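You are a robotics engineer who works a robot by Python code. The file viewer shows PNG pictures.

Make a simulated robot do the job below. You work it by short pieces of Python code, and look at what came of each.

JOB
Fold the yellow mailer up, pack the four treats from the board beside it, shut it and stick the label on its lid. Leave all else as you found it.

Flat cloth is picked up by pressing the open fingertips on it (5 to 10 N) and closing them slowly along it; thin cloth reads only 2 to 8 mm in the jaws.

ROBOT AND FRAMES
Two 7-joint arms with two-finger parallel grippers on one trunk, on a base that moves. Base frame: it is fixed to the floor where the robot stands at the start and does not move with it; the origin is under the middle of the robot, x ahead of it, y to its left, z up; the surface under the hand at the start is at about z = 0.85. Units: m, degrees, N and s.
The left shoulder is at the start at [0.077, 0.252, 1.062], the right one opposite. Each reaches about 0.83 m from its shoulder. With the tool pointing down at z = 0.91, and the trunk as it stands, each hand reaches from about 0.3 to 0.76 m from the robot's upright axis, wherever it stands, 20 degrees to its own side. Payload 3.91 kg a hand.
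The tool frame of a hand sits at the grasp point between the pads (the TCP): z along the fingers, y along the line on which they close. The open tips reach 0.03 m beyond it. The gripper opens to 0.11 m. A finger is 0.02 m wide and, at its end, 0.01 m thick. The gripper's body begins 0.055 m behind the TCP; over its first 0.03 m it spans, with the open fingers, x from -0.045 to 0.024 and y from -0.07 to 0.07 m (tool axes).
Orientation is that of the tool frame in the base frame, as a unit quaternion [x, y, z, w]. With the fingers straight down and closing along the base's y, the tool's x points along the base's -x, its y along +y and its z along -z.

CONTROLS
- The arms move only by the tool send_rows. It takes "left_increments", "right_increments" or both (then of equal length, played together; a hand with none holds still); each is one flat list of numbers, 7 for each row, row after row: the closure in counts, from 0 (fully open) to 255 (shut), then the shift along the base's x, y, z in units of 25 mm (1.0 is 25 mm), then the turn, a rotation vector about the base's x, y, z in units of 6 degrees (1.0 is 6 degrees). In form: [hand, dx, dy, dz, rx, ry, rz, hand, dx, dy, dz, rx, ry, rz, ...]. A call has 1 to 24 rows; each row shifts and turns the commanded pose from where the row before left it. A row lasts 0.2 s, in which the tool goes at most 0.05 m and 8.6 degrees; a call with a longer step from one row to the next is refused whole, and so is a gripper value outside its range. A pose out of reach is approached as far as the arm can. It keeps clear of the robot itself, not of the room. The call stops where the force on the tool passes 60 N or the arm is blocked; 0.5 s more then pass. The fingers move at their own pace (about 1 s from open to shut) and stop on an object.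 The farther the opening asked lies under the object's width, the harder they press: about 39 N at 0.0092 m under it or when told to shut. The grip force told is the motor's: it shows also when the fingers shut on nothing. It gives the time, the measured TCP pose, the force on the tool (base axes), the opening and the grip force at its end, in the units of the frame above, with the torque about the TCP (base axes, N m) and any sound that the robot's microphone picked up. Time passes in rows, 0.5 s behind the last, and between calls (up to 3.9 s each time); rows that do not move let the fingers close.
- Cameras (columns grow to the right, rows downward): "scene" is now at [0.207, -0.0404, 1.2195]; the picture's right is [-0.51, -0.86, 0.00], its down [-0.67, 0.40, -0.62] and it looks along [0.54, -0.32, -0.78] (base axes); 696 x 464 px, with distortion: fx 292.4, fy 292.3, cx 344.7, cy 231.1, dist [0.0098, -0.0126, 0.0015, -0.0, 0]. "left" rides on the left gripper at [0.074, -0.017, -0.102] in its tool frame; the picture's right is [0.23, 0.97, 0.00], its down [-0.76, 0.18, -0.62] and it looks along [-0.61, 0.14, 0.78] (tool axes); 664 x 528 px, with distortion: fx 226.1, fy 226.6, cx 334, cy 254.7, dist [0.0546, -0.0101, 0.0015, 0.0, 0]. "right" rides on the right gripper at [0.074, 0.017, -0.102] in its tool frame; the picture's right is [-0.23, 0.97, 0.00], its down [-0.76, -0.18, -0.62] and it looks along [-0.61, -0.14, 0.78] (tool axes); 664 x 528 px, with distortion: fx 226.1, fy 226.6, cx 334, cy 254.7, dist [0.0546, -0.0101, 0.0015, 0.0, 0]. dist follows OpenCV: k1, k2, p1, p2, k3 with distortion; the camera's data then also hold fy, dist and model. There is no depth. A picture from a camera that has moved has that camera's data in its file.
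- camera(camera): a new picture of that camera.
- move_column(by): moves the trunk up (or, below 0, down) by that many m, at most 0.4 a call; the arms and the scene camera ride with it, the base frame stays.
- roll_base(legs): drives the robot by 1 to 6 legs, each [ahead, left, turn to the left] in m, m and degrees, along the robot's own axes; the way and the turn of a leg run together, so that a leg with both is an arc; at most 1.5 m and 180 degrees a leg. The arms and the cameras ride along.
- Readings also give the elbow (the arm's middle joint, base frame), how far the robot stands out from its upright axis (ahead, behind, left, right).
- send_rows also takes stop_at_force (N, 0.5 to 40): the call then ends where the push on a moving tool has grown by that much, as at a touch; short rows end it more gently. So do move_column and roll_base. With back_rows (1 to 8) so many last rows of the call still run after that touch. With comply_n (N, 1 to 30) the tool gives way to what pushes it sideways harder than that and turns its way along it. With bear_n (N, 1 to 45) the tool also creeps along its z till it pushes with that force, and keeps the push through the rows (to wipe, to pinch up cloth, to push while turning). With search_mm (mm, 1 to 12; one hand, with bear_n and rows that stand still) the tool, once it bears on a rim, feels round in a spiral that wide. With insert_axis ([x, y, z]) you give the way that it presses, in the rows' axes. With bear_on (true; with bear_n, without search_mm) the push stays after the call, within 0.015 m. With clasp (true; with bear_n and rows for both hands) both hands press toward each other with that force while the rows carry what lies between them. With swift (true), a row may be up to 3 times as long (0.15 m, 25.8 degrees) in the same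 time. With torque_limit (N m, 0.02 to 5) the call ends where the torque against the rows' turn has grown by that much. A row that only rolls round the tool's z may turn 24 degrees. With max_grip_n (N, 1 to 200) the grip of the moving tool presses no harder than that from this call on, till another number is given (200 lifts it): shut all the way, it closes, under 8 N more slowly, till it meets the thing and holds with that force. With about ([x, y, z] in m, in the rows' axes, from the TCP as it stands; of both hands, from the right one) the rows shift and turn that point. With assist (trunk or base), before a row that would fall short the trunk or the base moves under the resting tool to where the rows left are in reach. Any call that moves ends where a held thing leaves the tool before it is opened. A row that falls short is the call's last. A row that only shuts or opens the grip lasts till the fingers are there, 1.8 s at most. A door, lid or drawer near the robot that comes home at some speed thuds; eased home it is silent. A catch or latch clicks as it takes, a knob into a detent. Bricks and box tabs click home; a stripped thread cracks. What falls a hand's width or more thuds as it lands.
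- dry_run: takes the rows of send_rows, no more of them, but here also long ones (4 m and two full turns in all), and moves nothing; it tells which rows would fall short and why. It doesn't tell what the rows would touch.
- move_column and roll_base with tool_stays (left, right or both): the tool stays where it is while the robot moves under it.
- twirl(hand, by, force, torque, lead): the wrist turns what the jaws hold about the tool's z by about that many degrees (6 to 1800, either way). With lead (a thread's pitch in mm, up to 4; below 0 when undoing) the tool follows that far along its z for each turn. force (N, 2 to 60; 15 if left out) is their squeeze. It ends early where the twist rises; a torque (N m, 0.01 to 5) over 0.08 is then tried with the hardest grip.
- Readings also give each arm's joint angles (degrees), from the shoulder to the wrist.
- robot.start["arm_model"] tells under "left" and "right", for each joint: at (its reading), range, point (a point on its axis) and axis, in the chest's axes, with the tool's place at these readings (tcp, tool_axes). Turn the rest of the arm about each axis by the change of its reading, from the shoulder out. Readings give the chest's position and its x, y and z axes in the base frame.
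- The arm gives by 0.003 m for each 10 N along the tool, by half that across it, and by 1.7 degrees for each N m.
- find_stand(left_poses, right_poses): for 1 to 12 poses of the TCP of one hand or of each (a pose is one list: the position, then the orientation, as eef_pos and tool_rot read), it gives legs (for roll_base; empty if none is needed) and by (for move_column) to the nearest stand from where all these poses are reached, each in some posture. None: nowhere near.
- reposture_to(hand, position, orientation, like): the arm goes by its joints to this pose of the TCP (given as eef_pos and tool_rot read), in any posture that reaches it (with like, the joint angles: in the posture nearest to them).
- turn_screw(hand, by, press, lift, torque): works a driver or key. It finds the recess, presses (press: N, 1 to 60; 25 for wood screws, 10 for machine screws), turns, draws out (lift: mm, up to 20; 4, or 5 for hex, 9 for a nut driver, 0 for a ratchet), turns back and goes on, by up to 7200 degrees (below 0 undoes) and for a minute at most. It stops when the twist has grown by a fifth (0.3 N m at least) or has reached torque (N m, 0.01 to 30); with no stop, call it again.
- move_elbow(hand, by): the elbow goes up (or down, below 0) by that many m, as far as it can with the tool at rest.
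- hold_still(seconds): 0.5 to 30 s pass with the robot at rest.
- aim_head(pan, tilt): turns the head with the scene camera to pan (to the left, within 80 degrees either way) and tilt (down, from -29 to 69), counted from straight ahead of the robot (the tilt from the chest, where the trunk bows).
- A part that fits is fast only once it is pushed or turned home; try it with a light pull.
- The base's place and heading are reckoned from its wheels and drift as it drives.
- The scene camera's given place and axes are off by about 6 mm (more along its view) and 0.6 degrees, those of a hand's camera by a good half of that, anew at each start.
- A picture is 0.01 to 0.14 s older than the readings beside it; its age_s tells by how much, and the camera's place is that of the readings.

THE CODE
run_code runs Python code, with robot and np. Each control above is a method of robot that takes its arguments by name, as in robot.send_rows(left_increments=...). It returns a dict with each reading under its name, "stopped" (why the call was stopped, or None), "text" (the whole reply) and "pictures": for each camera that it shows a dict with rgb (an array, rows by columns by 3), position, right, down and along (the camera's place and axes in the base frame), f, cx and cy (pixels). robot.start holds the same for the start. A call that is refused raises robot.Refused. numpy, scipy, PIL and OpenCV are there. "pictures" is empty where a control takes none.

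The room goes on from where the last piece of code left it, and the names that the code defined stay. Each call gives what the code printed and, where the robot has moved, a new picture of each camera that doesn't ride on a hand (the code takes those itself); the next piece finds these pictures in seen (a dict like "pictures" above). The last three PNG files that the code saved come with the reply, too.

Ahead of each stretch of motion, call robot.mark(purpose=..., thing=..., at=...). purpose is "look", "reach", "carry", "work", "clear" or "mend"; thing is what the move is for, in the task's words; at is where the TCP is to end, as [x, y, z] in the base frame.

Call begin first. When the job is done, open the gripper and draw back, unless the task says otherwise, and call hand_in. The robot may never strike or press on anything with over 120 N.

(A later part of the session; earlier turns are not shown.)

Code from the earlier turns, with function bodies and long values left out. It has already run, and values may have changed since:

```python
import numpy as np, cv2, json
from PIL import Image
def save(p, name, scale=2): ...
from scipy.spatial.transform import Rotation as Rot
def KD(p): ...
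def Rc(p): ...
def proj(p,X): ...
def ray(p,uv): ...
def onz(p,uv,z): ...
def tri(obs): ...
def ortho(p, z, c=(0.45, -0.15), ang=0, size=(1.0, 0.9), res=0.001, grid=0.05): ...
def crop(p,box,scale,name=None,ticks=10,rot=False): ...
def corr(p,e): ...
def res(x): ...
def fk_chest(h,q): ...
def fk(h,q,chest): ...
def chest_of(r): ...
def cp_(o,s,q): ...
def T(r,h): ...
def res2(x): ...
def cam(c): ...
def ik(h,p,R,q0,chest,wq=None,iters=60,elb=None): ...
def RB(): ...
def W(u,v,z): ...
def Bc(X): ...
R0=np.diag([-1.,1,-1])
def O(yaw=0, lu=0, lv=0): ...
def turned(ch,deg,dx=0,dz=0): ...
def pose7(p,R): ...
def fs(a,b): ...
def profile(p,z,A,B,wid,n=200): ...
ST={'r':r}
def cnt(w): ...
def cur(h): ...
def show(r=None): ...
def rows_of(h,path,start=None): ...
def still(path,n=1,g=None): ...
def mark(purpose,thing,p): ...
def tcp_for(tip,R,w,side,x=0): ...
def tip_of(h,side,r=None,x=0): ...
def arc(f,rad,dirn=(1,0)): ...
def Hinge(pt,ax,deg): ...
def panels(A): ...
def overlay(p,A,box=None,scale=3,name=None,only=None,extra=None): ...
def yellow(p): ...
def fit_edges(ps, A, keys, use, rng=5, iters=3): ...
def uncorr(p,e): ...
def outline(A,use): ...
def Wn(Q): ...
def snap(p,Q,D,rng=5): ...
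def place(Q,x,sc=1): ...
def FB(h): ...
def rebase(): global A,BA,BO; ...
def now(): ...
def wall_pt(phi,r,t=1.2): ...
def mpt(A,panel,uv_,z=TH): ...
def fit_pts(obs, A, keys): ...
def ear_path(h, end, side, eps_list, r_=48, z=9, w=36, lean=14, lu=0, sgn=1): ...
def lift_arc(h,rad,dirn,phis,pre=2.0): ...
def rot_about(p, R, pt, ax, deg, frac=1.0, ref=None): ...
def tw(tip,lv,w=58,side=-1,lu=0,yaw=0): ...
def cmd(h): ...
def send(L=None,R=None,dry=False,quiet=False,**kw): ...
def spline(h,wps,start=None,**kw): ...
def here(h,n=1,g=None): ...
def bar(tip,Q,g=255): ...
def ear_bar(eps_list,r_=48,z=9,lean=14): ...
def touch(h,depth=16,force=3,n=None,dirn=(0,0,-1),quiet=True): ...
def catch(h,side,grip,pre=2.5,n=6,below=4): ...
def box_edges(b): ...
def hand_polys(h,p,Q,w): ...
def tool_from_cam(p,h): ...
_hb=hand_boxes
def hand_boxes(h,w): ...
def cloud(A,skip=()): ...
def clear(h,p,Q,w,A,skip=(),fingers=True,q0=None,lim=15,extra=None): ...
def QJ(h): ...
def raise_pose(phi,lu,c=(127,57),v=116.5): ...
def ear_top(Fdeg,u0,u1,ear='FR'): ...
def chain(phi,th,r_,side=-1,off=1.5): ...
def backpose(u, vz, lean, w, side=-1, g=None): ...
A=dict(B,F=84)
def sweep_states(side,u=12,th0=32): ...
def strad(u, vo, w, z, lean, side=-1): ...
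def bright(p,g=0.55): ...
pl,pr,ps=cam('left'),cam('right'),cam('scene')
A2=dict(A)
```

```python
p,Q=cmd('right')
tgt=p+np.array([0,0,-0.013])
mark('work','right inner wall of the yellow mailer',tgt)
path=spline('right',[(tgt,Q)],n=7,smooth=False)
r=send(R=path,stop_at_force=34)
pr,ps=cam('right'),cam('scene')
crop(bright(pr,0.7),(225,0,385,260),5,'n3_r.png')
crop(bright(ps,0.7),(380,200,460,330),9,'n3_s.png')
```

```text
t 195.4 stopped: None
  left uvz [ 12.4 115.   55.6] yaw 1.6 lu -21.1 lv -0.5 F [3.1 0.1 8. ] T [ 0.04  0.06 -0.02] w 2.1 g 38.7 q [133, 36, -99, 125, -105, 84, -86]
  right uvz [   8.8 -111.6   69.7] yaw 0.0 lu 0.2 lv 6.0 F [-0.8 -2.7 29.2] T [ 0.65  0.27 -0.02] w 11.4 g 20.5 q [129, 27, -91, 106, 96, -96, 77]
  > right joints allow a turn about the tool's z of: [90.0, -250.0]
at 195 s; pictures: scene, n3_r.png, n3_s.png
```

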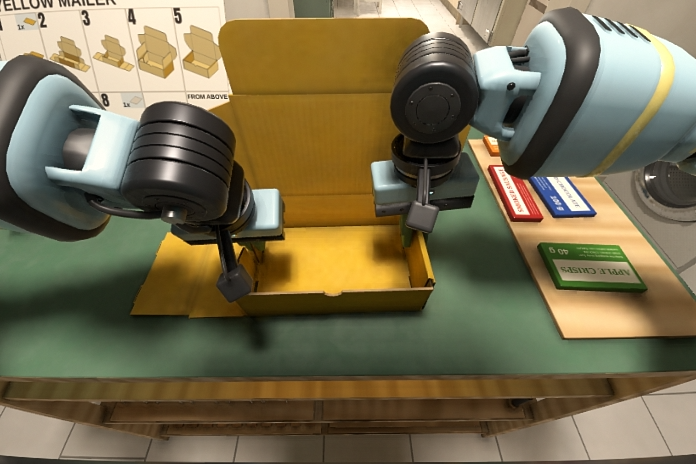

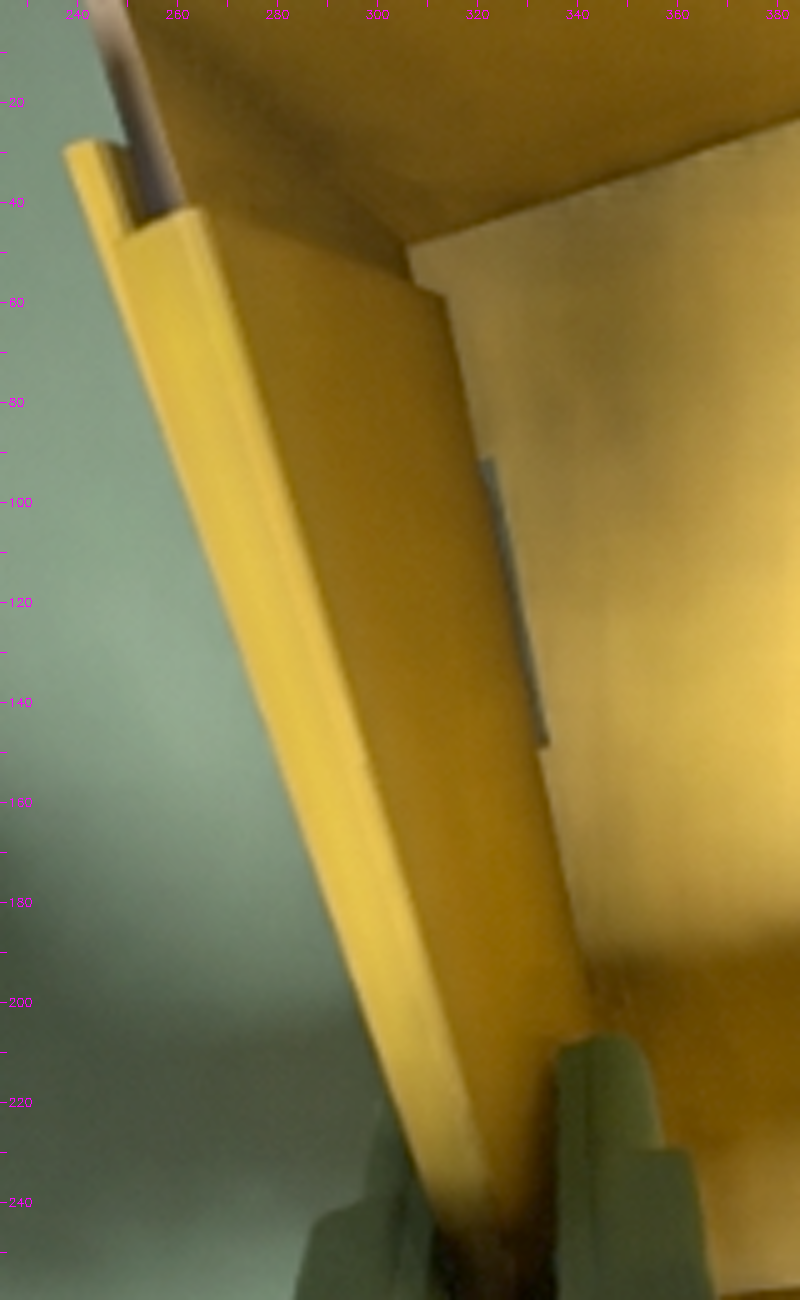

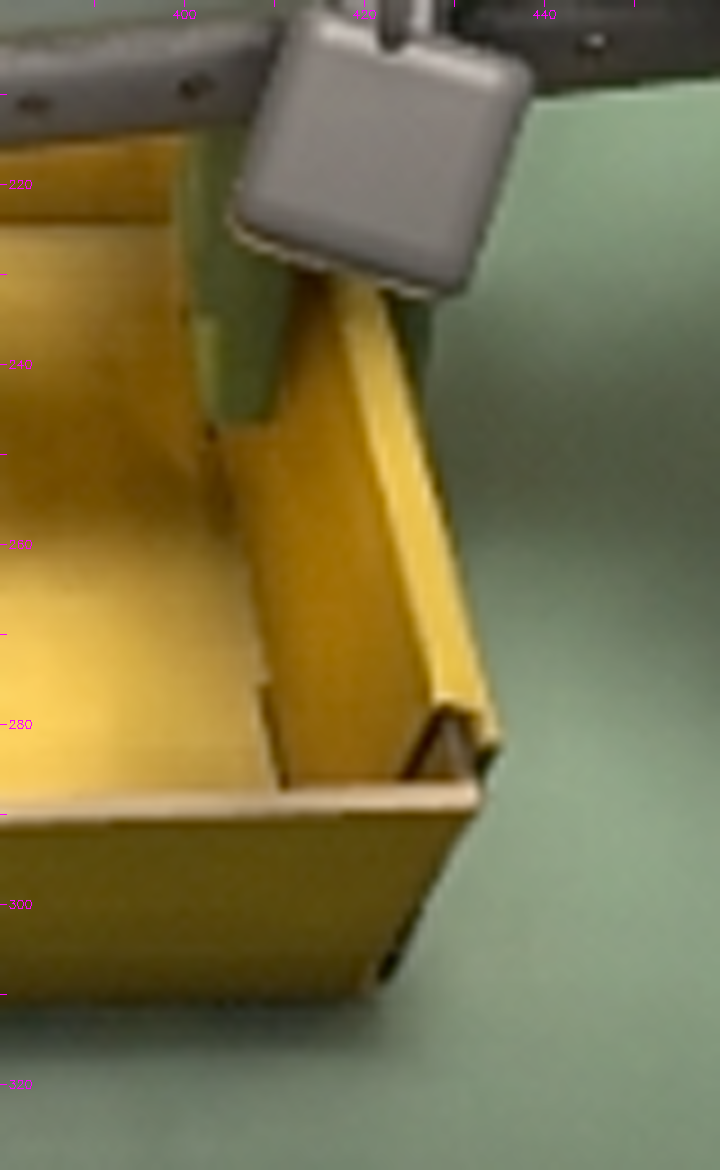

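```python
def O2(lu,lv,yaw=0):
    return RB()@Rot.from_euler('x',-lv,degrees=True).as_matrix()@Rot.from_euler('y',lu,degrees=True).as_matrix()@Rot.from_euler('z',yaw,degrees=True).as_matrix()@R0
print(_hb('right',10))
A.update(oR=90,sR=90,iR=90,FR=90,BR=90,F=87)
q=QJ('right')
def pinch(u,z,lu,lv,vtop=-111.4): return W(u,vtop+(z-76)*np.tan(np.radians(lv)),z),O2(lu,lv)
for z,lu,lv in [(62,-8,4.5),(56,-20,3),(51,-33,2.5),(44,-33,2.5)]:
    p,Q=pinch(9,z,lu,lv)
    c,q=clear('right',p,Q,10,A,fingers=False,q0=q,lim=20); print(z,lu,c,np.round(q))
print(robot.start['arm_model']['right'].keys() if isinstance(robot.start['arm_model']['right'],dict) else '')
print([j['range'] for j in robot.start['arm_model']['right']['joints']] if 'joints' in robot.start['arm_model']['right'] else robot.start['arm_model']['right'])
```

```text
{'tip1': (-10, 10, 5.0, 15.0, 5, 30), 'fin1': (-10, 10, 5.0, 20.0, -45, 5), 'car1': (-15, 15, 5.0, 22.0, -70, -43), 'tip-1': (-10, 10, -15.0, -5.0, 5, 30), 'fin-1': (-10, 10, -20.0, -5.0, -45, 5), 'car-1': (-15, 15, -22.0, -5.0, -70, -43), 'rail': (-24, 24, -52, 52, -73, -55), 'house': (-26, 26, -52, 52, -112, -73), 'side': (-48, -26, -17, 17, -112, -72), 'neck': (-38, 38, -38, 38, -150, -112), 'wrist': (-45, 45, -45, 45, -235, -150), 'cam': (60, 108, -5, 39, -135, -92)}
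62 -8 [] [129.  29. -92. 112.  87. -92.  80.]
56 -20 [(13.7, 'car-1', 'oR'), (13.9, 'car-1', 'sR'), (14.3, 'car1', 'sR'), (14.4, 'car1', 'iR'), (14.4, 'car-1', 'iR')] [129.  32. -94. 121.  74. -89.  87.]
51 -33 [(1.3, 'car-1', 'oR'), (1.5, 'car-1', 'sR'), (4.3, 'car1', 'sR'), (4.3, 'car1', 'iR'), (4.4, 'car-1', 'iR')] [128.  32. -97. 129.  58. -89.  95.]
44 -33 [(-2.8, 'car-1', 'oR'), (-2.8, 'car-1', 'sR'), (-0.7, 'rail', 'sR'), (-0.7, 'rail', 'iR'), (-0.3, 'rail', 'oR')] [127.  32. -98. 129.  57. -89.  96.]
dict_keys(['at', 'range', 'point', 'axis', 'slides', 'tcp', 'tool_axes'])
{'at': [23.57, 124.49, 32.27, 117.38, 129.64, -90.86, 40.34], 'range': [[-66.0, 170.0], [-23.0, 147.0], [-147.0, 147.0], [2.0, 144.0], [-164.0, 164.0], [-115.0, 115.0], [-172.0, 172.0]], 'point': [[0.02, -0.182, 0.0], [0.02, -0.252, 0.0], [-0.0026, -0.3343, 0.0518], [-0.0374, -0.5172, 0.195], [0.0274, -0.4714, 0.2603], [0.1602, -0.3361, 0.348], [0.1896, -0.3361, 0.3015]], 'axis': [[0.0, -1.0, 0.0], [-0.9166, 0.0, -0.3999], [-0.2265, -0.8242, 0.5191], [-0.768, 0.4789, 0.4252], [0.6361, 0.6475, 0.4197], [0.5472, -0.762, 0.3462], [0.5345, -0.0002, -0.8452]], 'slides': [False, False, False, False, False, False, False], 'tcp': [0.2618, -0.3361, 0.1874], 'tool_axes': [[-0.8452, -0.0002, -0.5345], [-0.0001, 1.0, -0.0003], [0.5345, -0.0002, -0.8452]]}
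at 195 s; pictures: none, as the robot has not moved
```

```python
wps=[pinch(9,60,-4,5)+(231,),pinch(9,57,-14,3.5)+(231,),pinch(9,53,-26,2.7)+(231,),pinch(9,51,-33,2.5)+(231,)]
path=spline('right',wps,n=8)
path=[(p,Q,231) for p,Q,g in path]
mark('work','right inner wall of the yellow mailer',path[-1][0])
r=send(R=path)
pr,ps=cam('right'),cam('scene')
Image.fromarray(cv2.resize(bright(pr,0.7)['rgb'],None,fx=2,fy=2,interpolation=cv2.INTER_CUBIC)).save('n4_r.png')
crop(bright(ps,0.7),(370,200,470,340),8,'n4_s.png');
```

```text
t 197.4 stopped: None
  left uvz [ 12.4 115.   55.6] yaw 1.8 lu -21.2 lv -0.7 F [-1.2 -0.1  7.6] T [ 0.04 -0.04  0.06] w 2.1 g 39.3 q [134, 36, -98, 126, -104, 84, -86]
  right uvz [   8.4 -111.6   53.6] yaw -0.0 lu -32.8 lv 2.1 F [ 1.1 -2.4  3.3] T [0.14 0.08 0.02] w 11.3 g 3.1 q [131, 33, -99, 130, 61, -87, 96]
  > right joints allow a turn about the tool's z of: [90.0, -280.0]
at 197 s; pictures: scene, n4_r.png, n4_s.png
```

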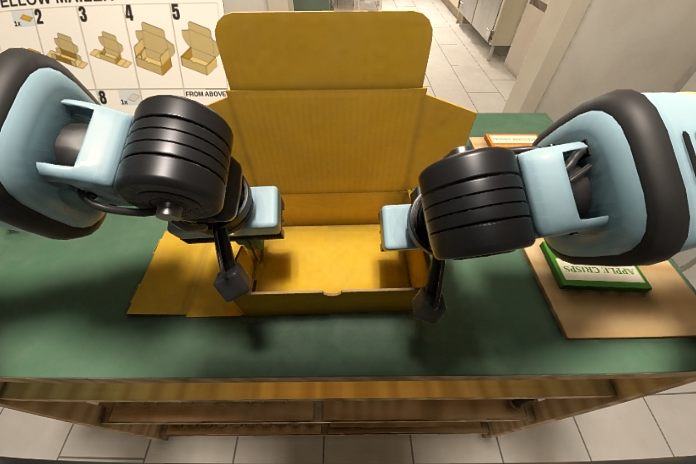

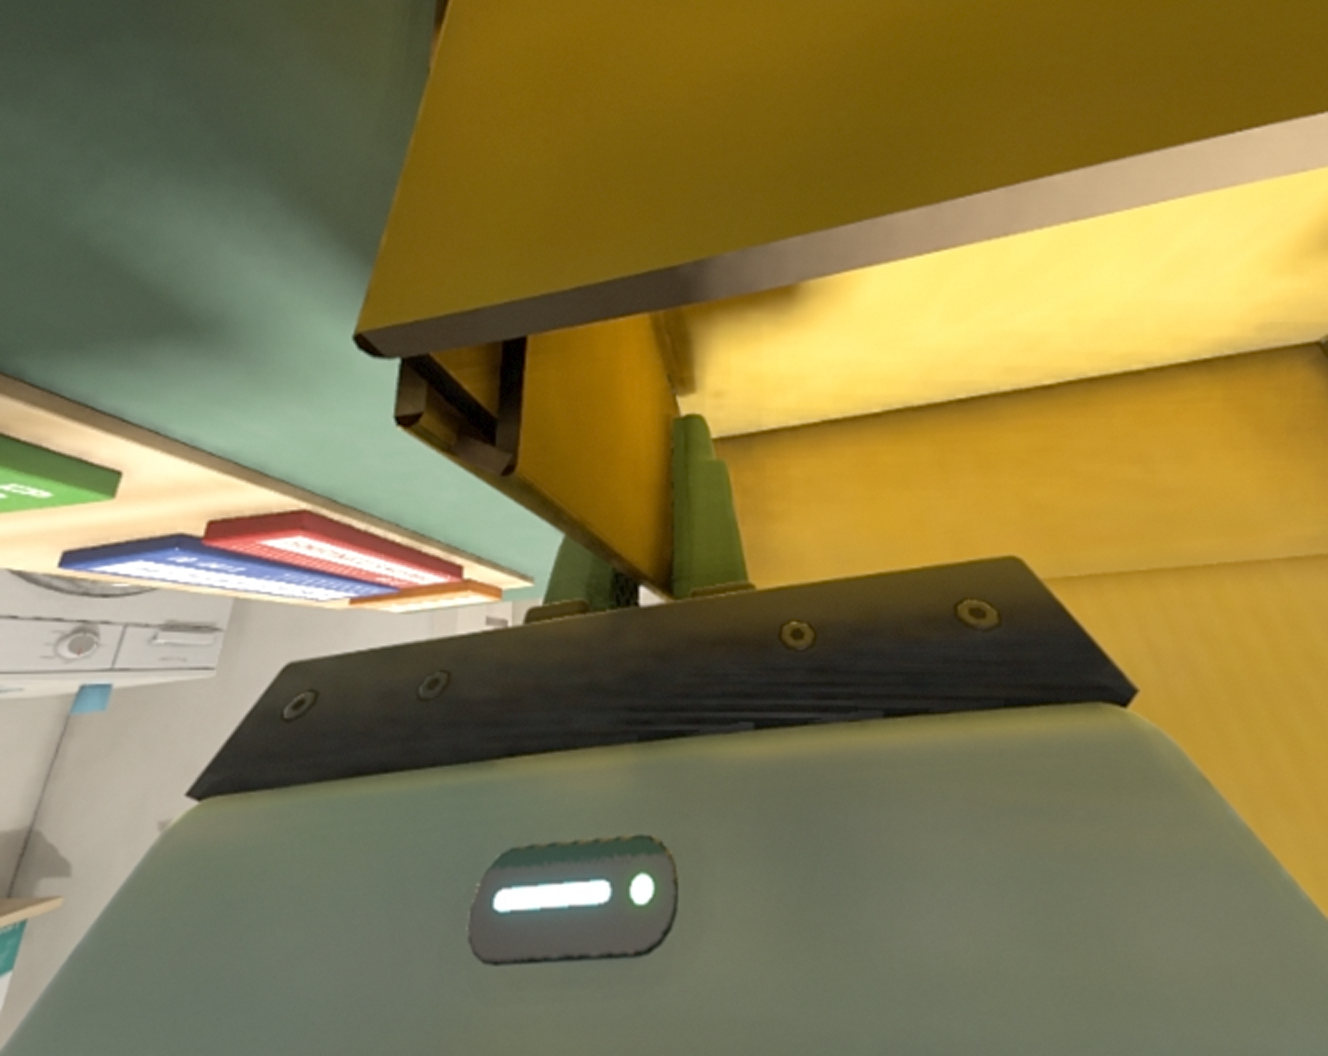

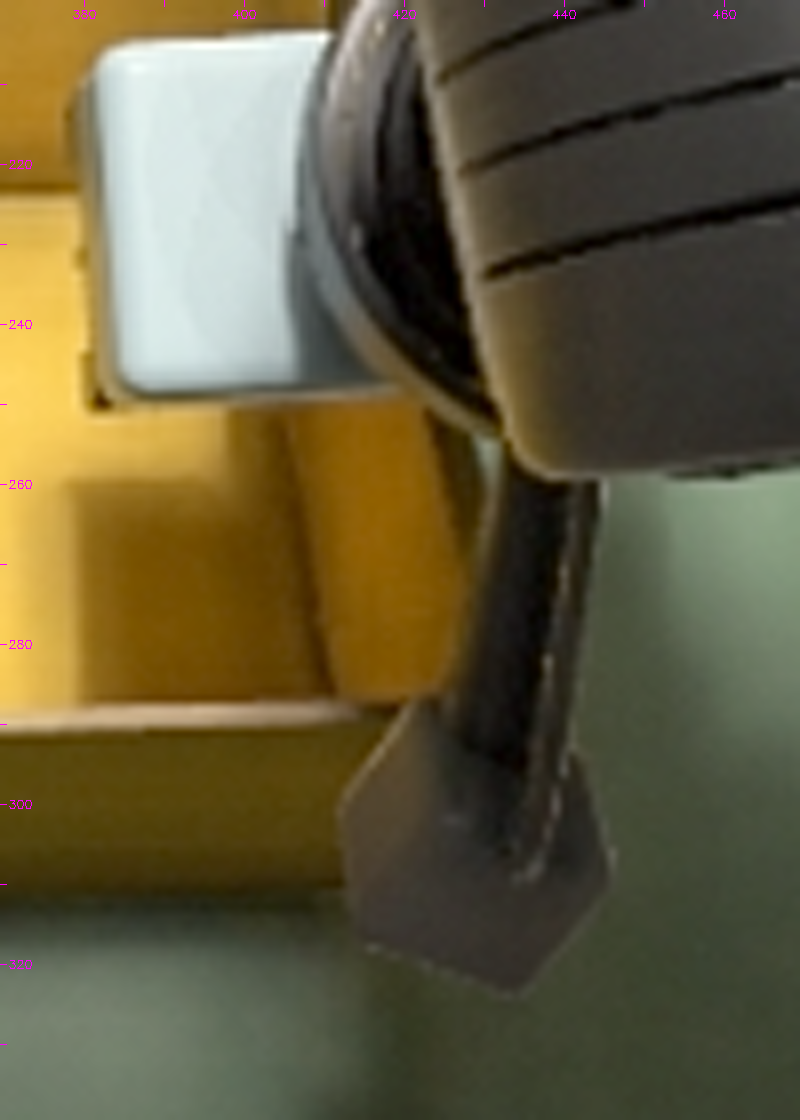

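```python
wps=[pinch(9,48,-33,4,-111.0)+(231,),pinch(9,34,-33,4,-111.0)+(231,)]
path=spline('right',wps,n=10,smooth=False)
mark('work','right inner wall of the yellow mailer',pinch(9,44,-33,4)[0])
r=send(R=path,stop_at_force=24)
pr,ps=cam('right'),cam('scene')
crop(bright(pr,0.6),(170,130,400,320),6,'n5_r.png');
```

```text
t 199.7 stopped: None
  left uvz [ 12.4 115.2  55.6] yaw 1.6 lu -21.1 lv -0.5 F [ 1.9 -0.4  7.5] T [ 0.03  0.09 -0.02] w 2.1 g 39.4 q [134, 36, -98, 125, -104, 84, -86]
  right uvz [   8.2 -112.9   44.7] yaw 0.1 lu -32.4 lv 3.3 F [-2.4 -0.3 23.2] T [0.28 0.66 0.02] w 12.0 g 5.1 q [130, 32, -99, 129, 60, -88, 96]
  > right joints allow a turn about the tool's z of: [100.0, -290.0]
at 200 s; pictures: scene, n5_r.png
```

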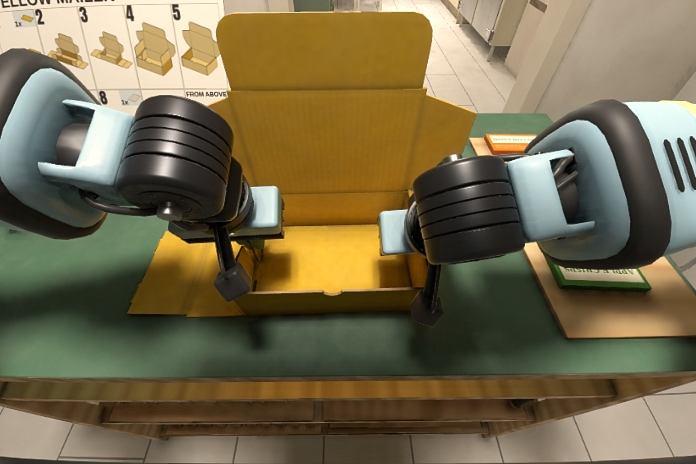

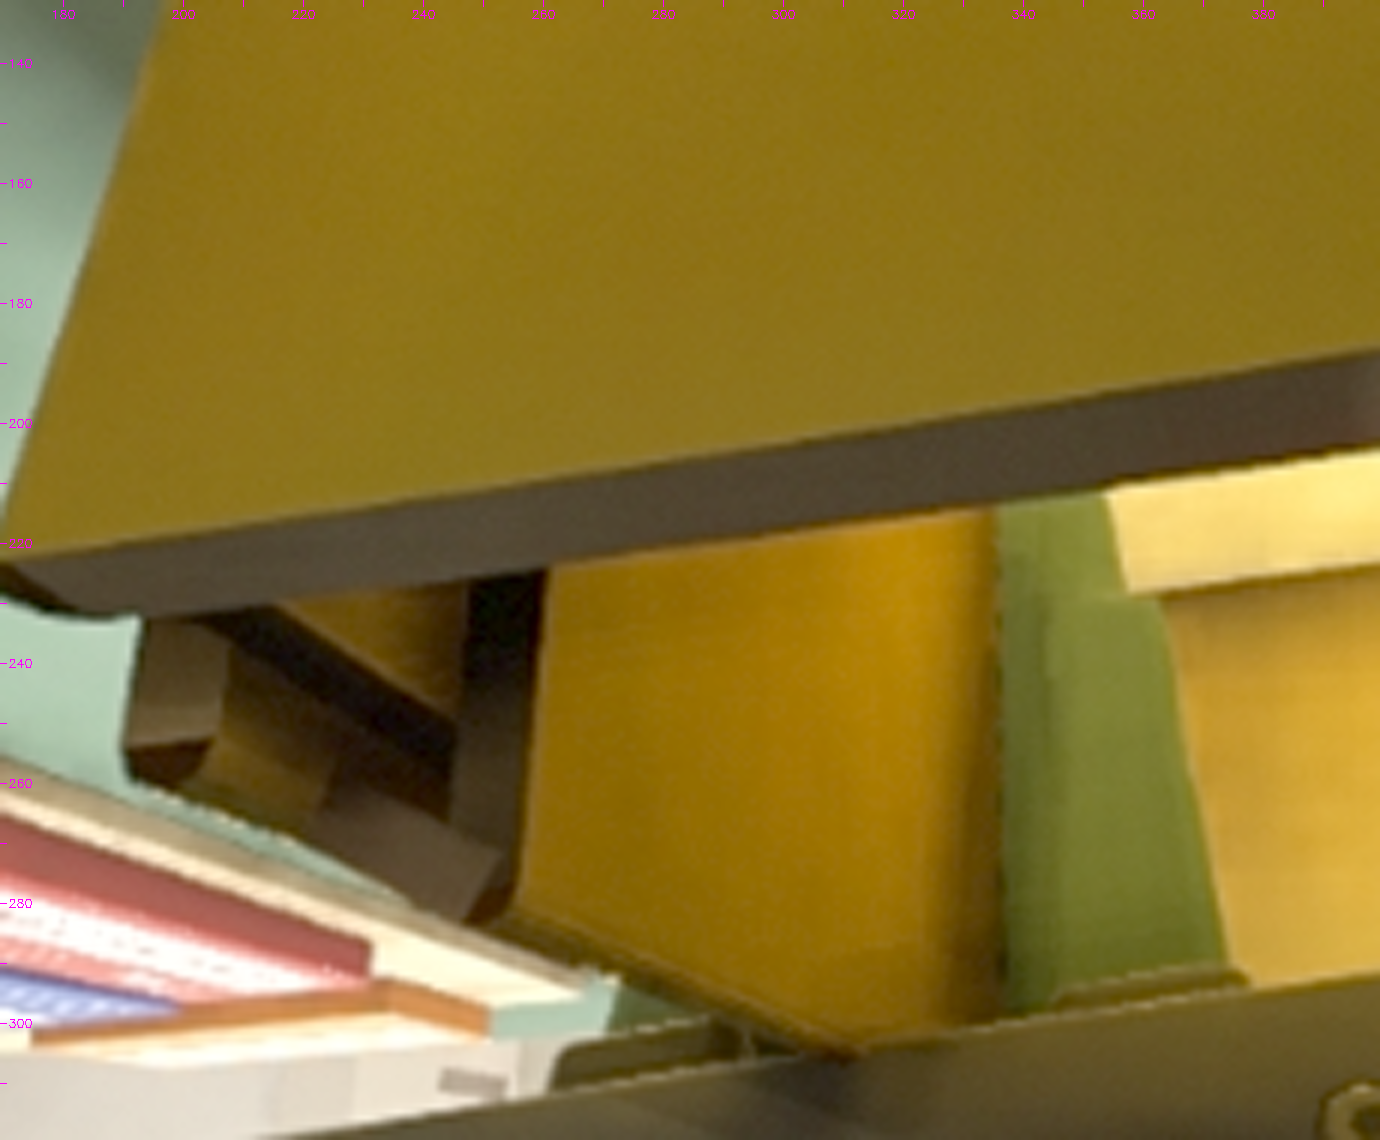

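```python
def onu(p,uv,u):
    d=ray(p,uv)@RB(); o=Bc(np.array(p['position'])); return o+d*((u-o[0])/d[:,0])[:,None]
print('cam',np.round(Bc(np.array(pr['position'])),1))
def px(x,y): return (170+x/6-.5,130+y/6-.5)
print('outer end',np.round(onu(pr,[px(138,620),px(125,745),px(218,735),px(228,640)],-77.8),1))
print('inner end',np.round(onu(pr,[px(470,580),px(548,572),px(450,815),px(520,890),px(500,850),px(465,918),px(340,765),px(310,850)],-73.5),1))
crop(bright(ps,0.6),(380,230,450,310),12,'n6_s.png',ticks=5)
overlay(bright(ps,0.6),A,(380,230,450,310),12,'n6_so.png',only=['iR','slot2','slot3','base','F']);
pl=cam('left'); crop(bright(pl,0.6),(0,60,330,330),4,'n6_l.png');
```

```text
cam [-107.1  -90.6   89.5]
outer end [[ -77.8 -118.8   72.3]
 [ -77.8 -118.6   75.9]
 [ -77.8 -115.9   75.9]
 [ -77.8 -116.    73.2]]
inner end [[ -73.5 -111.9   70. ]
 [ -73.5 -109.4   70.1]
 [ -73.5 -112.    77.3]
 [ -73.5 -109.7   79.8]
 [ -73.5 -110.4   78.6]
 [ -73.5 -111.3   80.4]
 [ -73.5 -115.6   75.4]
 [ -73.5 -116.2   77.9]]
at 200 s; pictures: n6_s.png, n6_so.png, n6_l.png
```

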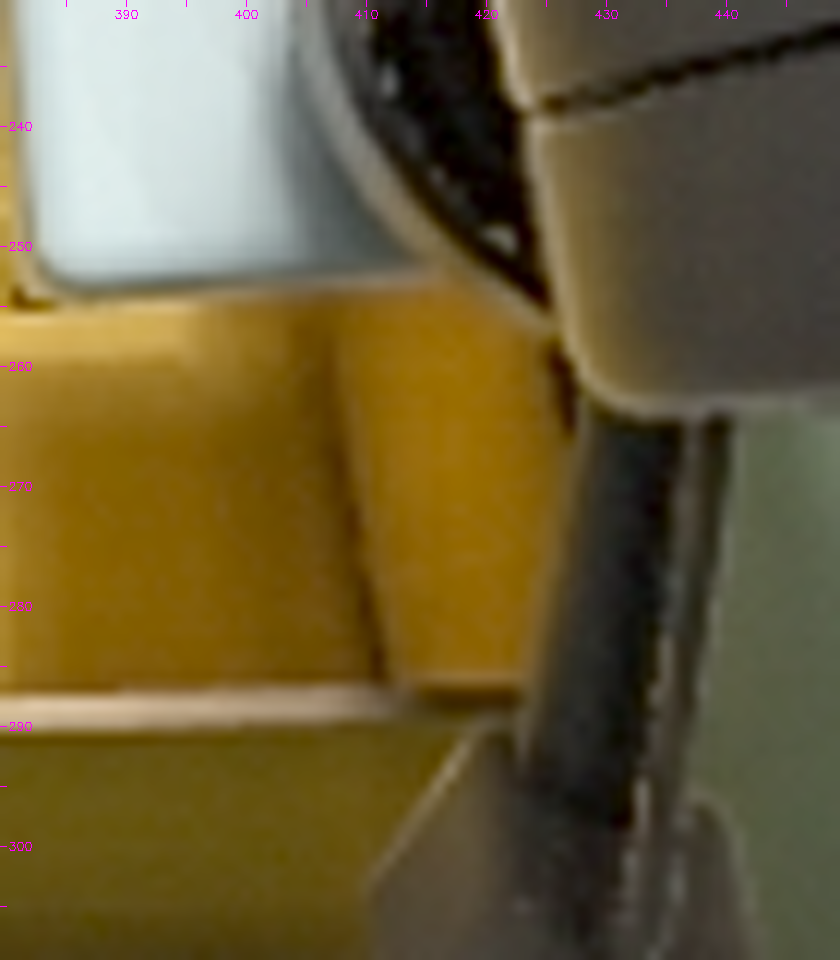

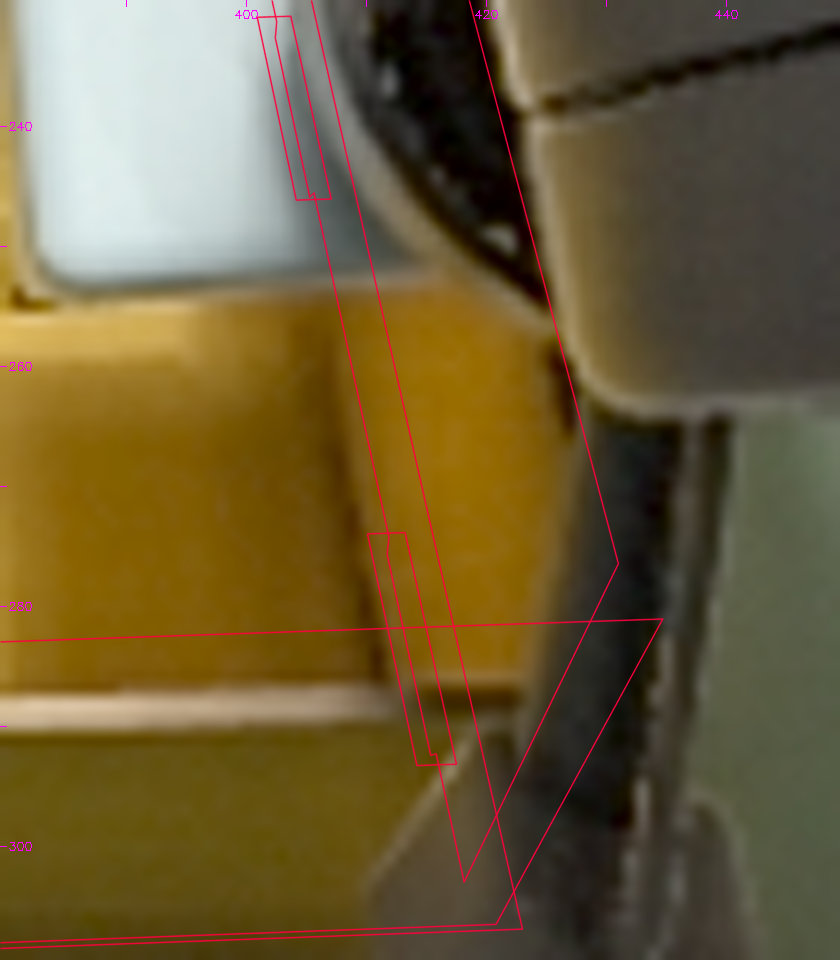

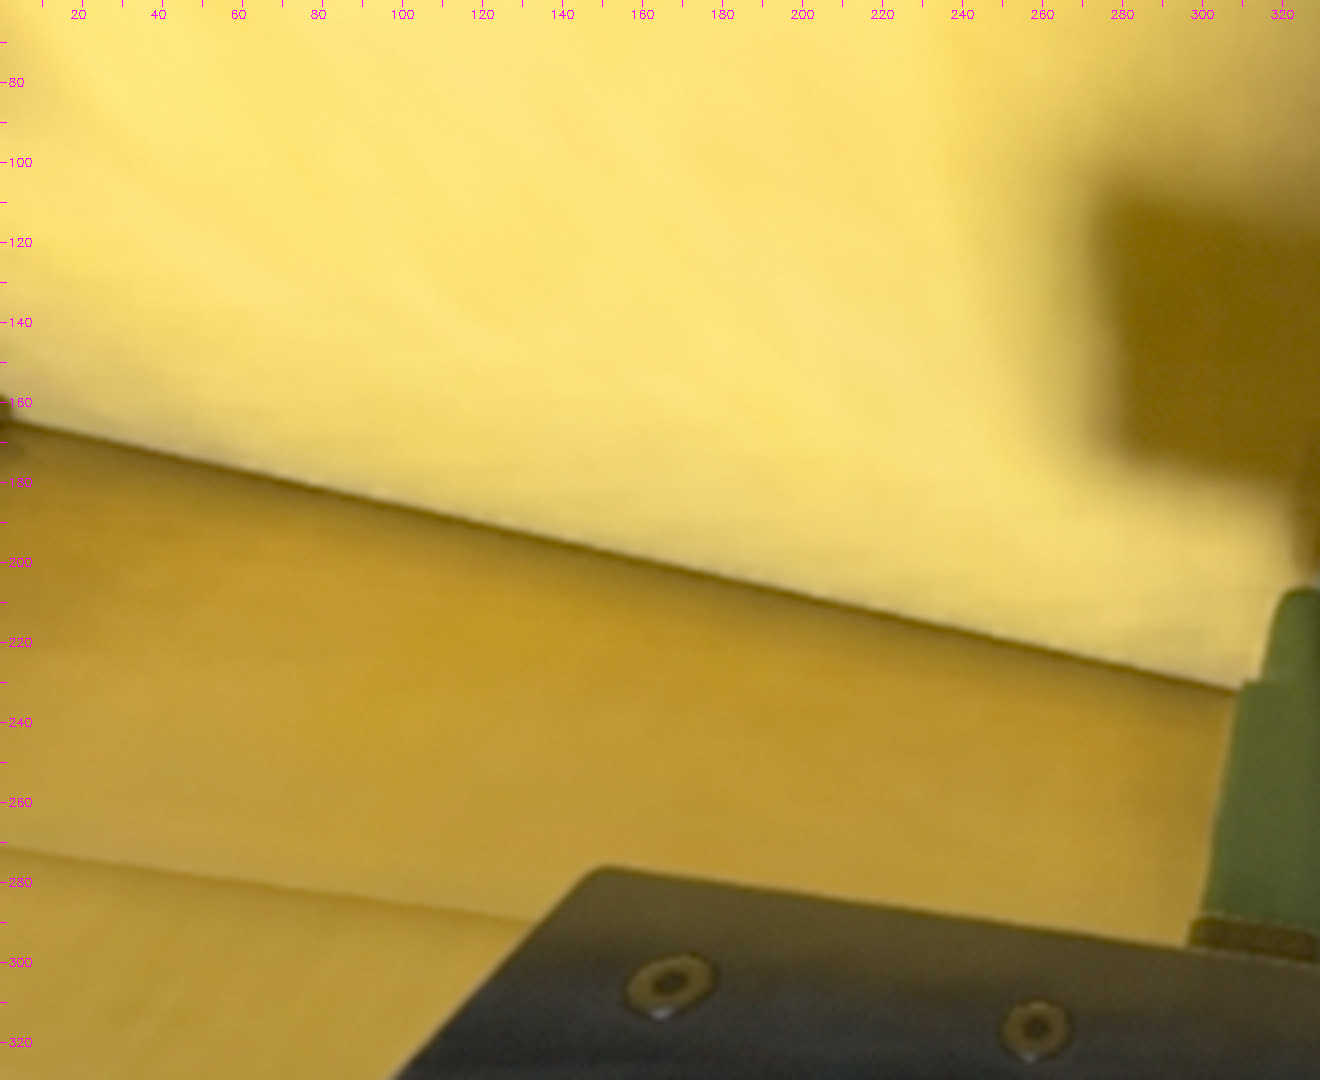

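```python
p,Q=cmd('right'); p2=p+RB()@np.array([0,-0.001,0])
path=[(p+(p2-p)*t,Q,239) for t in (.5,1,1)]
r=send(R=path)
pr,ps=cam('right'),cam('scene')
crop(bright(pr,0.6),(170,130,400,320),6,'n7_r.png');
crop(bright(ps,0.6),(380,230,450,310),12,'n7_s.png',ticks=5);
```

```text
t 200.7 stopped: None
  left uvz [ 12.4 115.2  55.6] yaw 1.6 lu -21.1 lv -0.5 F [1.1 0.7 7.7] T [ 0.08  0.07 -0.05] w 2.1 g 39.2 q [134, 36, -98, 125, -104, 84, -86]
  right uvz [   8.2 -112.9   44.6] yaw -0.2 lu -32.2 lv 2.8 F [-2.1  1.4 23.3] T [ 0.55  0.76 -0.17] w 10.7 g 15.3 q [130, 32, -99, 129, 60, -88, 96]
  > right joints allow a turn about the tool's z of: [100.0, -290.0]
at 201 s; pictures: scene, n7_r.png, n7_s.png
```

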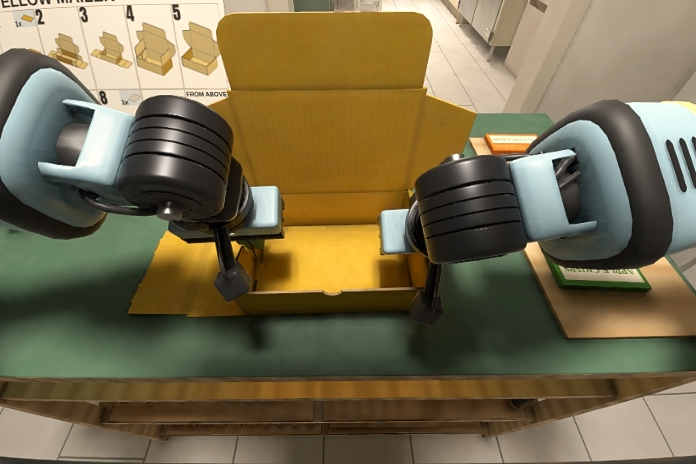

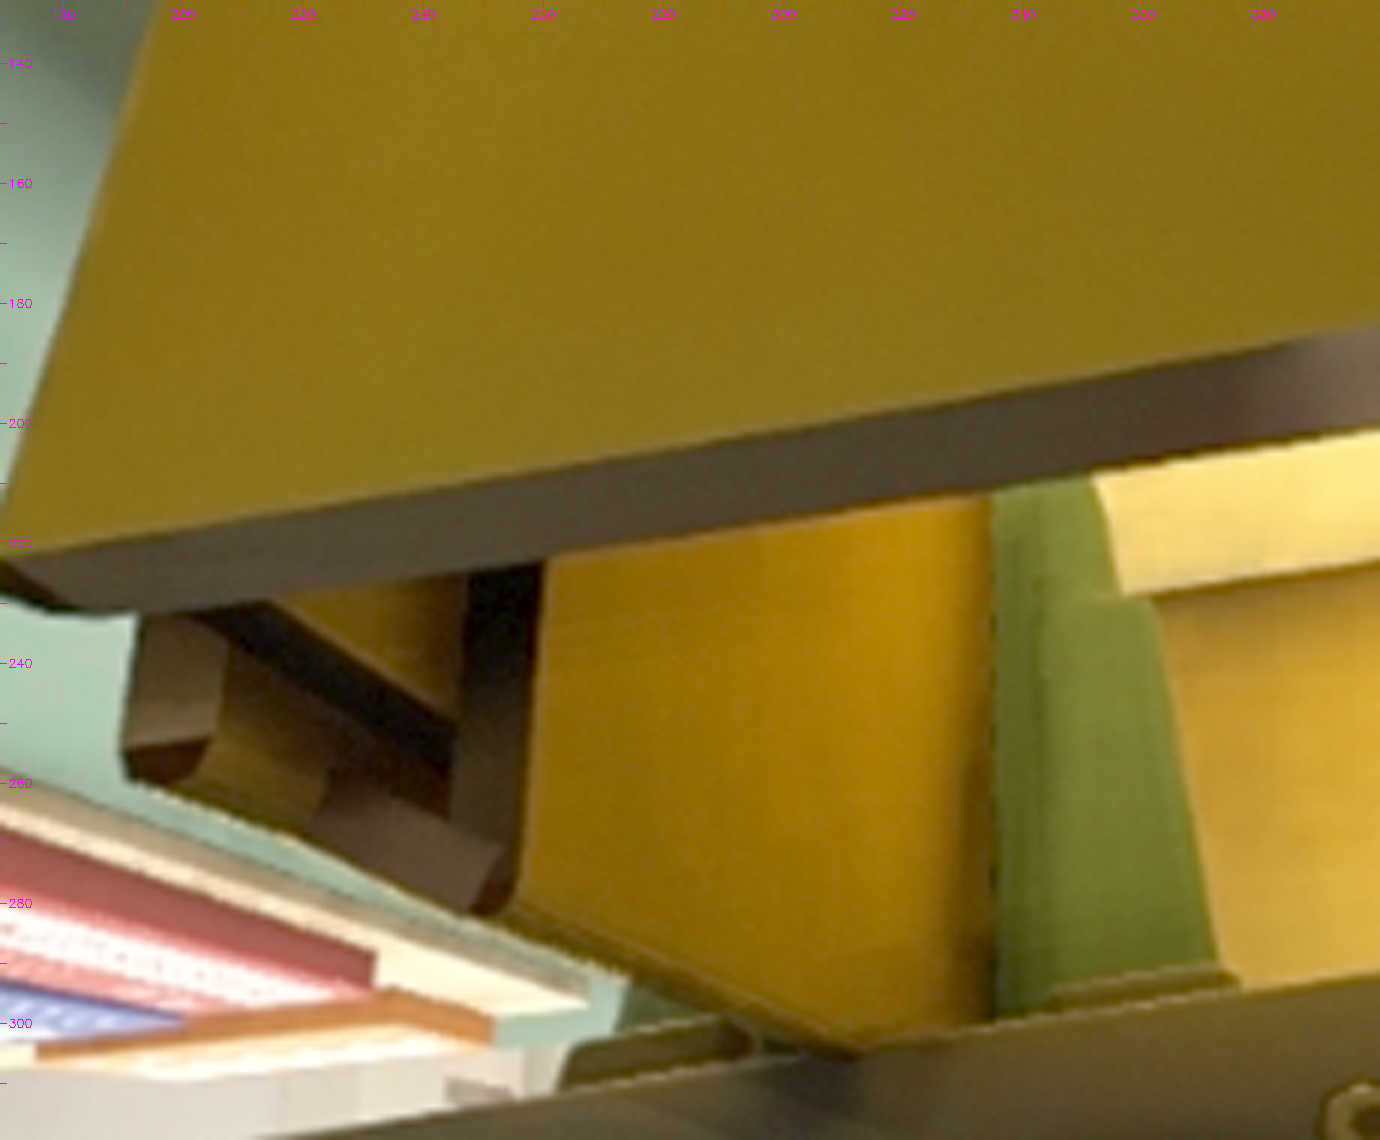

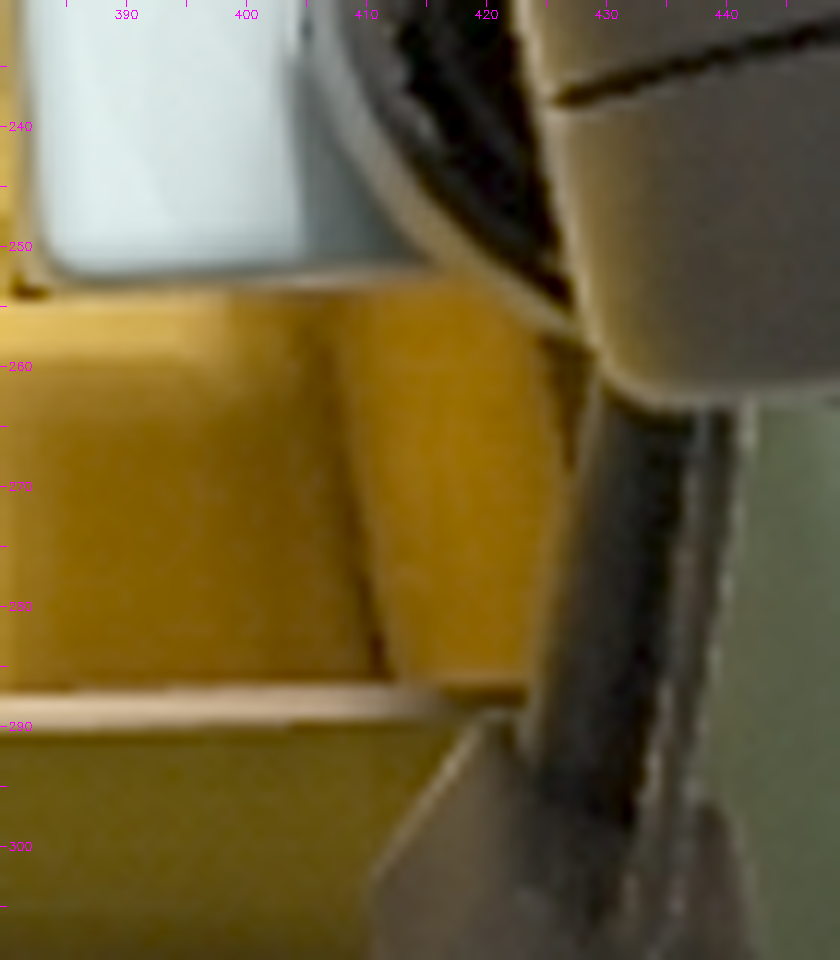

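```python
p,Q=cmd('right'); p2=p+np.array([0,0,-0.009])
path=[(p+(p2-p)*t,Q,239) for t in np.linspace(0,1,7)[1:]]
r=send(R=path,stop_at_force=19)
pr,ps=cam('right'),cam('scene')
crop(bright(pr,0.6),(170,130,400,320),6,'n8_r.png');
crop(bright(ps,0.6),(380,230,450,310),12,'n8_s.png',ticks=5);
```

```text
t 202.8 stopped: stopped in row 6 (right hand): the force on the tool changed by as much as was asked; the commanded pose now lies on the row's line, as far along as the tool got
  left uvz [ 13.7 114.9  55.9] yaw 1.6 lu -21.0 lv -0.6 F [-0.5  0.   2.8] T [ 0.   -0.07  0.  ] w 2.1 g 38.8 q [134, 36, -98, 125, -104, 84, -86]
  right uvz [   9.1 -113.    44.4] yaw -0.1 lu -31.6 lv 2.4 F [1.2 0.5 4.4] T [ 0.61  0.66 -0.1 ] w 10.1 g 13.1 q [130, 33, -98, 129, 60, -87, 96]
  > right joints allow a turn about the tool's z of: [90.0, -290.0]
  > stopped in row 6 (right hand): the force on the tool changed by as much as was asked; the commanded pose now lies on the row's line, as far along as the tool got
at 203 s; pictures: scene, n8_r.png, n8_s.png
```

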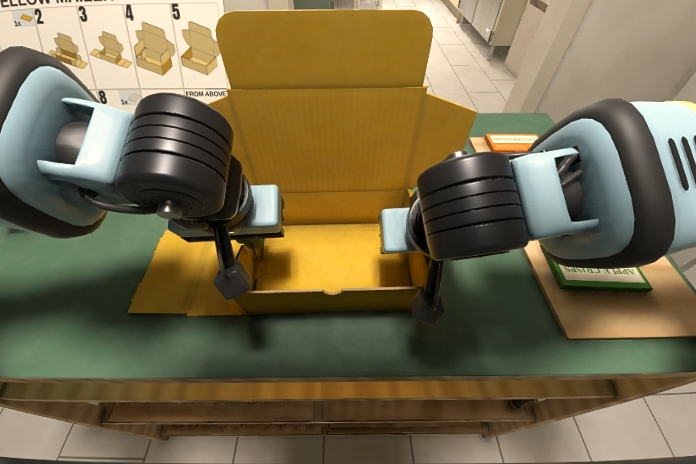

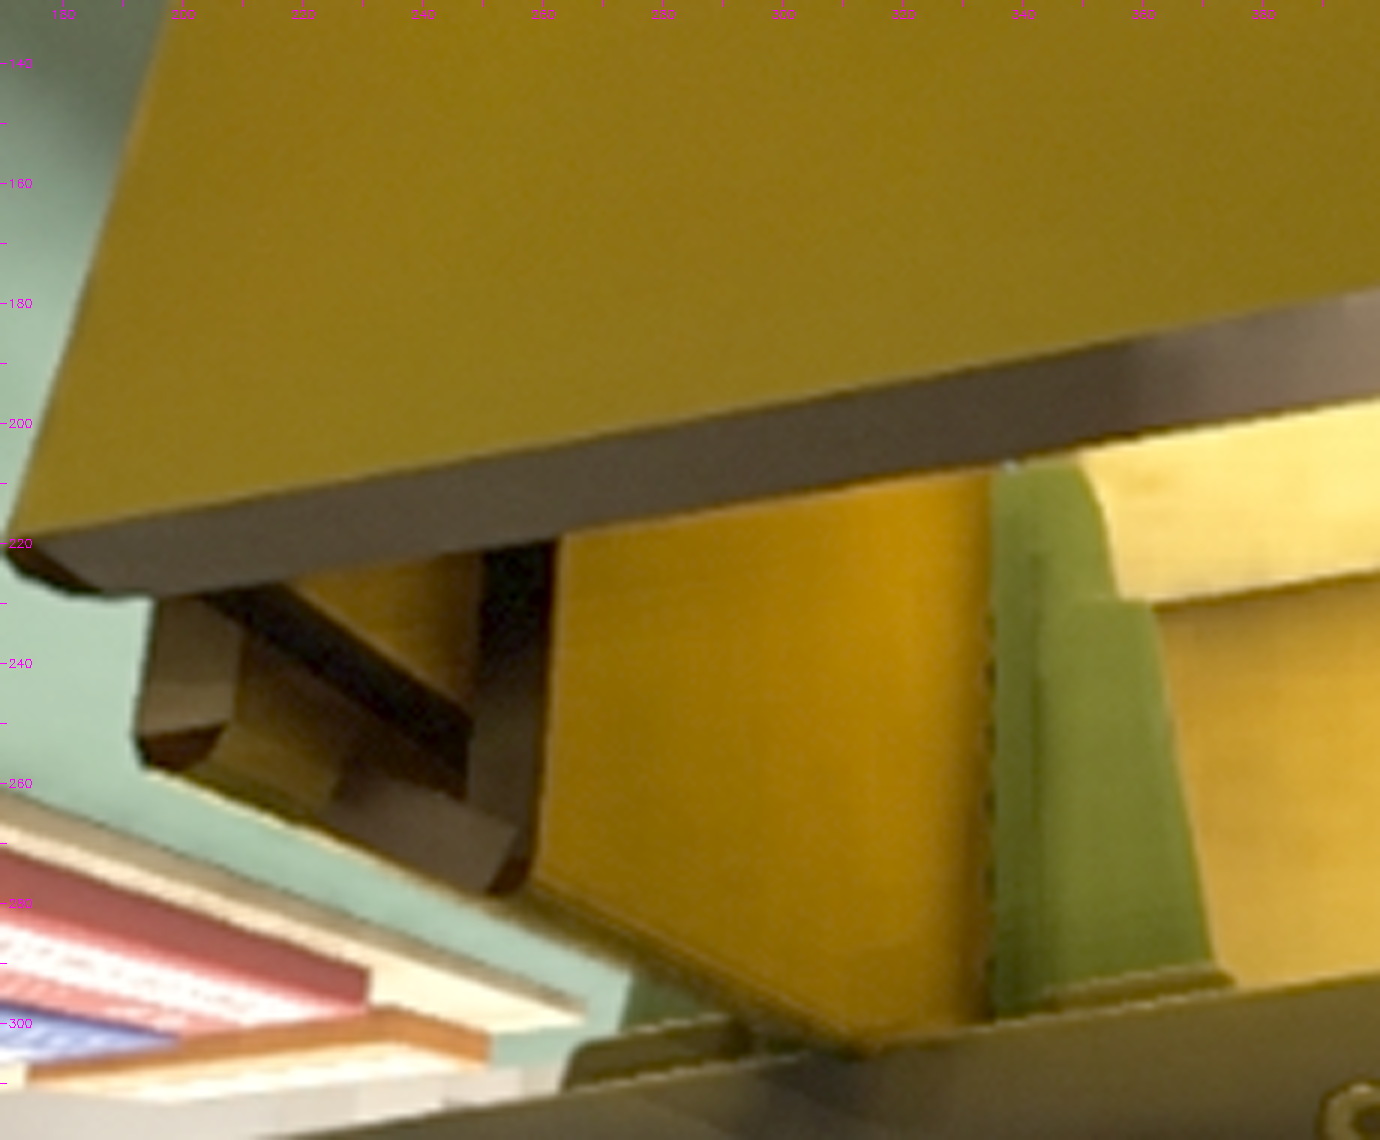

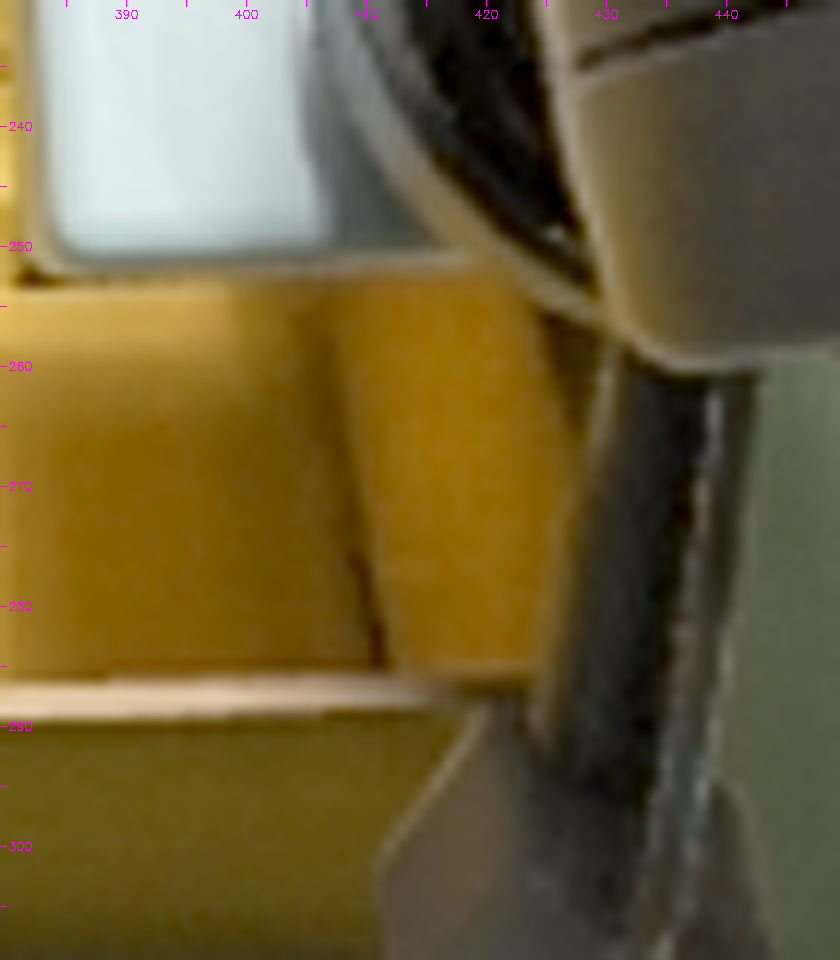

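```python
print(ST['r']['text'][-900:])
def avg(c,n=8):
    ps_=[cam(c) for i in range(n)]; q=dict(ps_[0]); q['rgb']=np.mean([p['rgb'].astype(float) for p in ps_],0).round().astype(np.uint8); return q
ps=avg('scene'); pr=avg('right',4); pl=avg('left',4)
A3=fit_edges([ps],A,['B','F','du','dv','dyaw'],['tuck','wR','F','oL','iL'])
def onv(p,uv,v):
    d=ray(p,uv)@RB(); o=Bc(np.array(p['position'])); return o+d*((v-o[1])/d[:,1])[:,None]
print('ear top inner edge',np.round(onv(pr,[px(278,585),px(370,650),px(470,717)],-113.8),1))
print('ear top outer edge',np.round(onv(pr,[px(205,595),px(330,682),px(468,775)],-116.2),1))
im=np.array(Image.open('n4_r.png').convert('RGB'))
Image.fromarray(cv2.resize(im[280:500,380:760],None,fx=3.5,fy=3.5,interpolation=cv2.INTER_CUBIC)).save('n9_a.png')
crop(bright(ps,0.5),(392,245,432,295),22,'n9_s.png',ticks=5);
crop(bright(pl,0.6),(0,120,60,300),7,'n9_l.png',ticks=10);
```

```text
2, -98.4, 125.2, -104.2, 84.4, -86.1]
left_elbow: [0.5185, 0.2678, 1.1143]
right_eef_pos: [0.4382, -0.2683, 0.8944]
right_tool_rot: [0.15, 0.95, -0.063, 0.265]
right_ft_force: [1.3, 0.1, 4.4]
right_ft_torque: [0.79, 0.43, -0.1]
right_grip_width: 0.0101
right_grasp_force: 13.1
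right_joint angles: [129.5, 32.7, -98.4, 128.7, 60.5, -87.4, 95.6]
right_elbow: [0.2394, -0.5144, 1.0942]
right joints allow a turn about the tool's z of: [90.0, -290.0]
trunk travel left (down, up): [-0.324, 0.19]
robot x, y, heading: [0.0309, -0.0031, -20.7]
stands out: [0.496, 0.312, 0.491, 0.472]
chest position: [0.0893, -0.0257, 1.0718]
chest axes: [[0.791, -0.2982, -0.5342], [0.3528, 0.9357, 0.0], [0.4998, -0.1884, 0.8454]]
head pan, tilt: [0.0, 49.9]
stopped in row 6 (right hand): the force on the tool changed by as much as was asked; the commanded pose now lies on the row's line, as far along as the tool got
{'B': 88.96, 'F': 79.55, 'du': -3.38, 'dv': 2.51, 'dyaw': -1.51} n 147 med 0.54
ear top inner edge [[ -75.7 -113.8   71.7]
 [ -71.7 -113.8   71.9]
 [ -66.2 -113.8   71.9]]
ear top outer edge [[ -75.4 -116.2   71.5]
 [ -70.1 -116.2   71.9]
 [ -62.3 -116.2   72.4]]
at 203 s; pictures: n9_a.png, n9_s.png, n9_l.png
```

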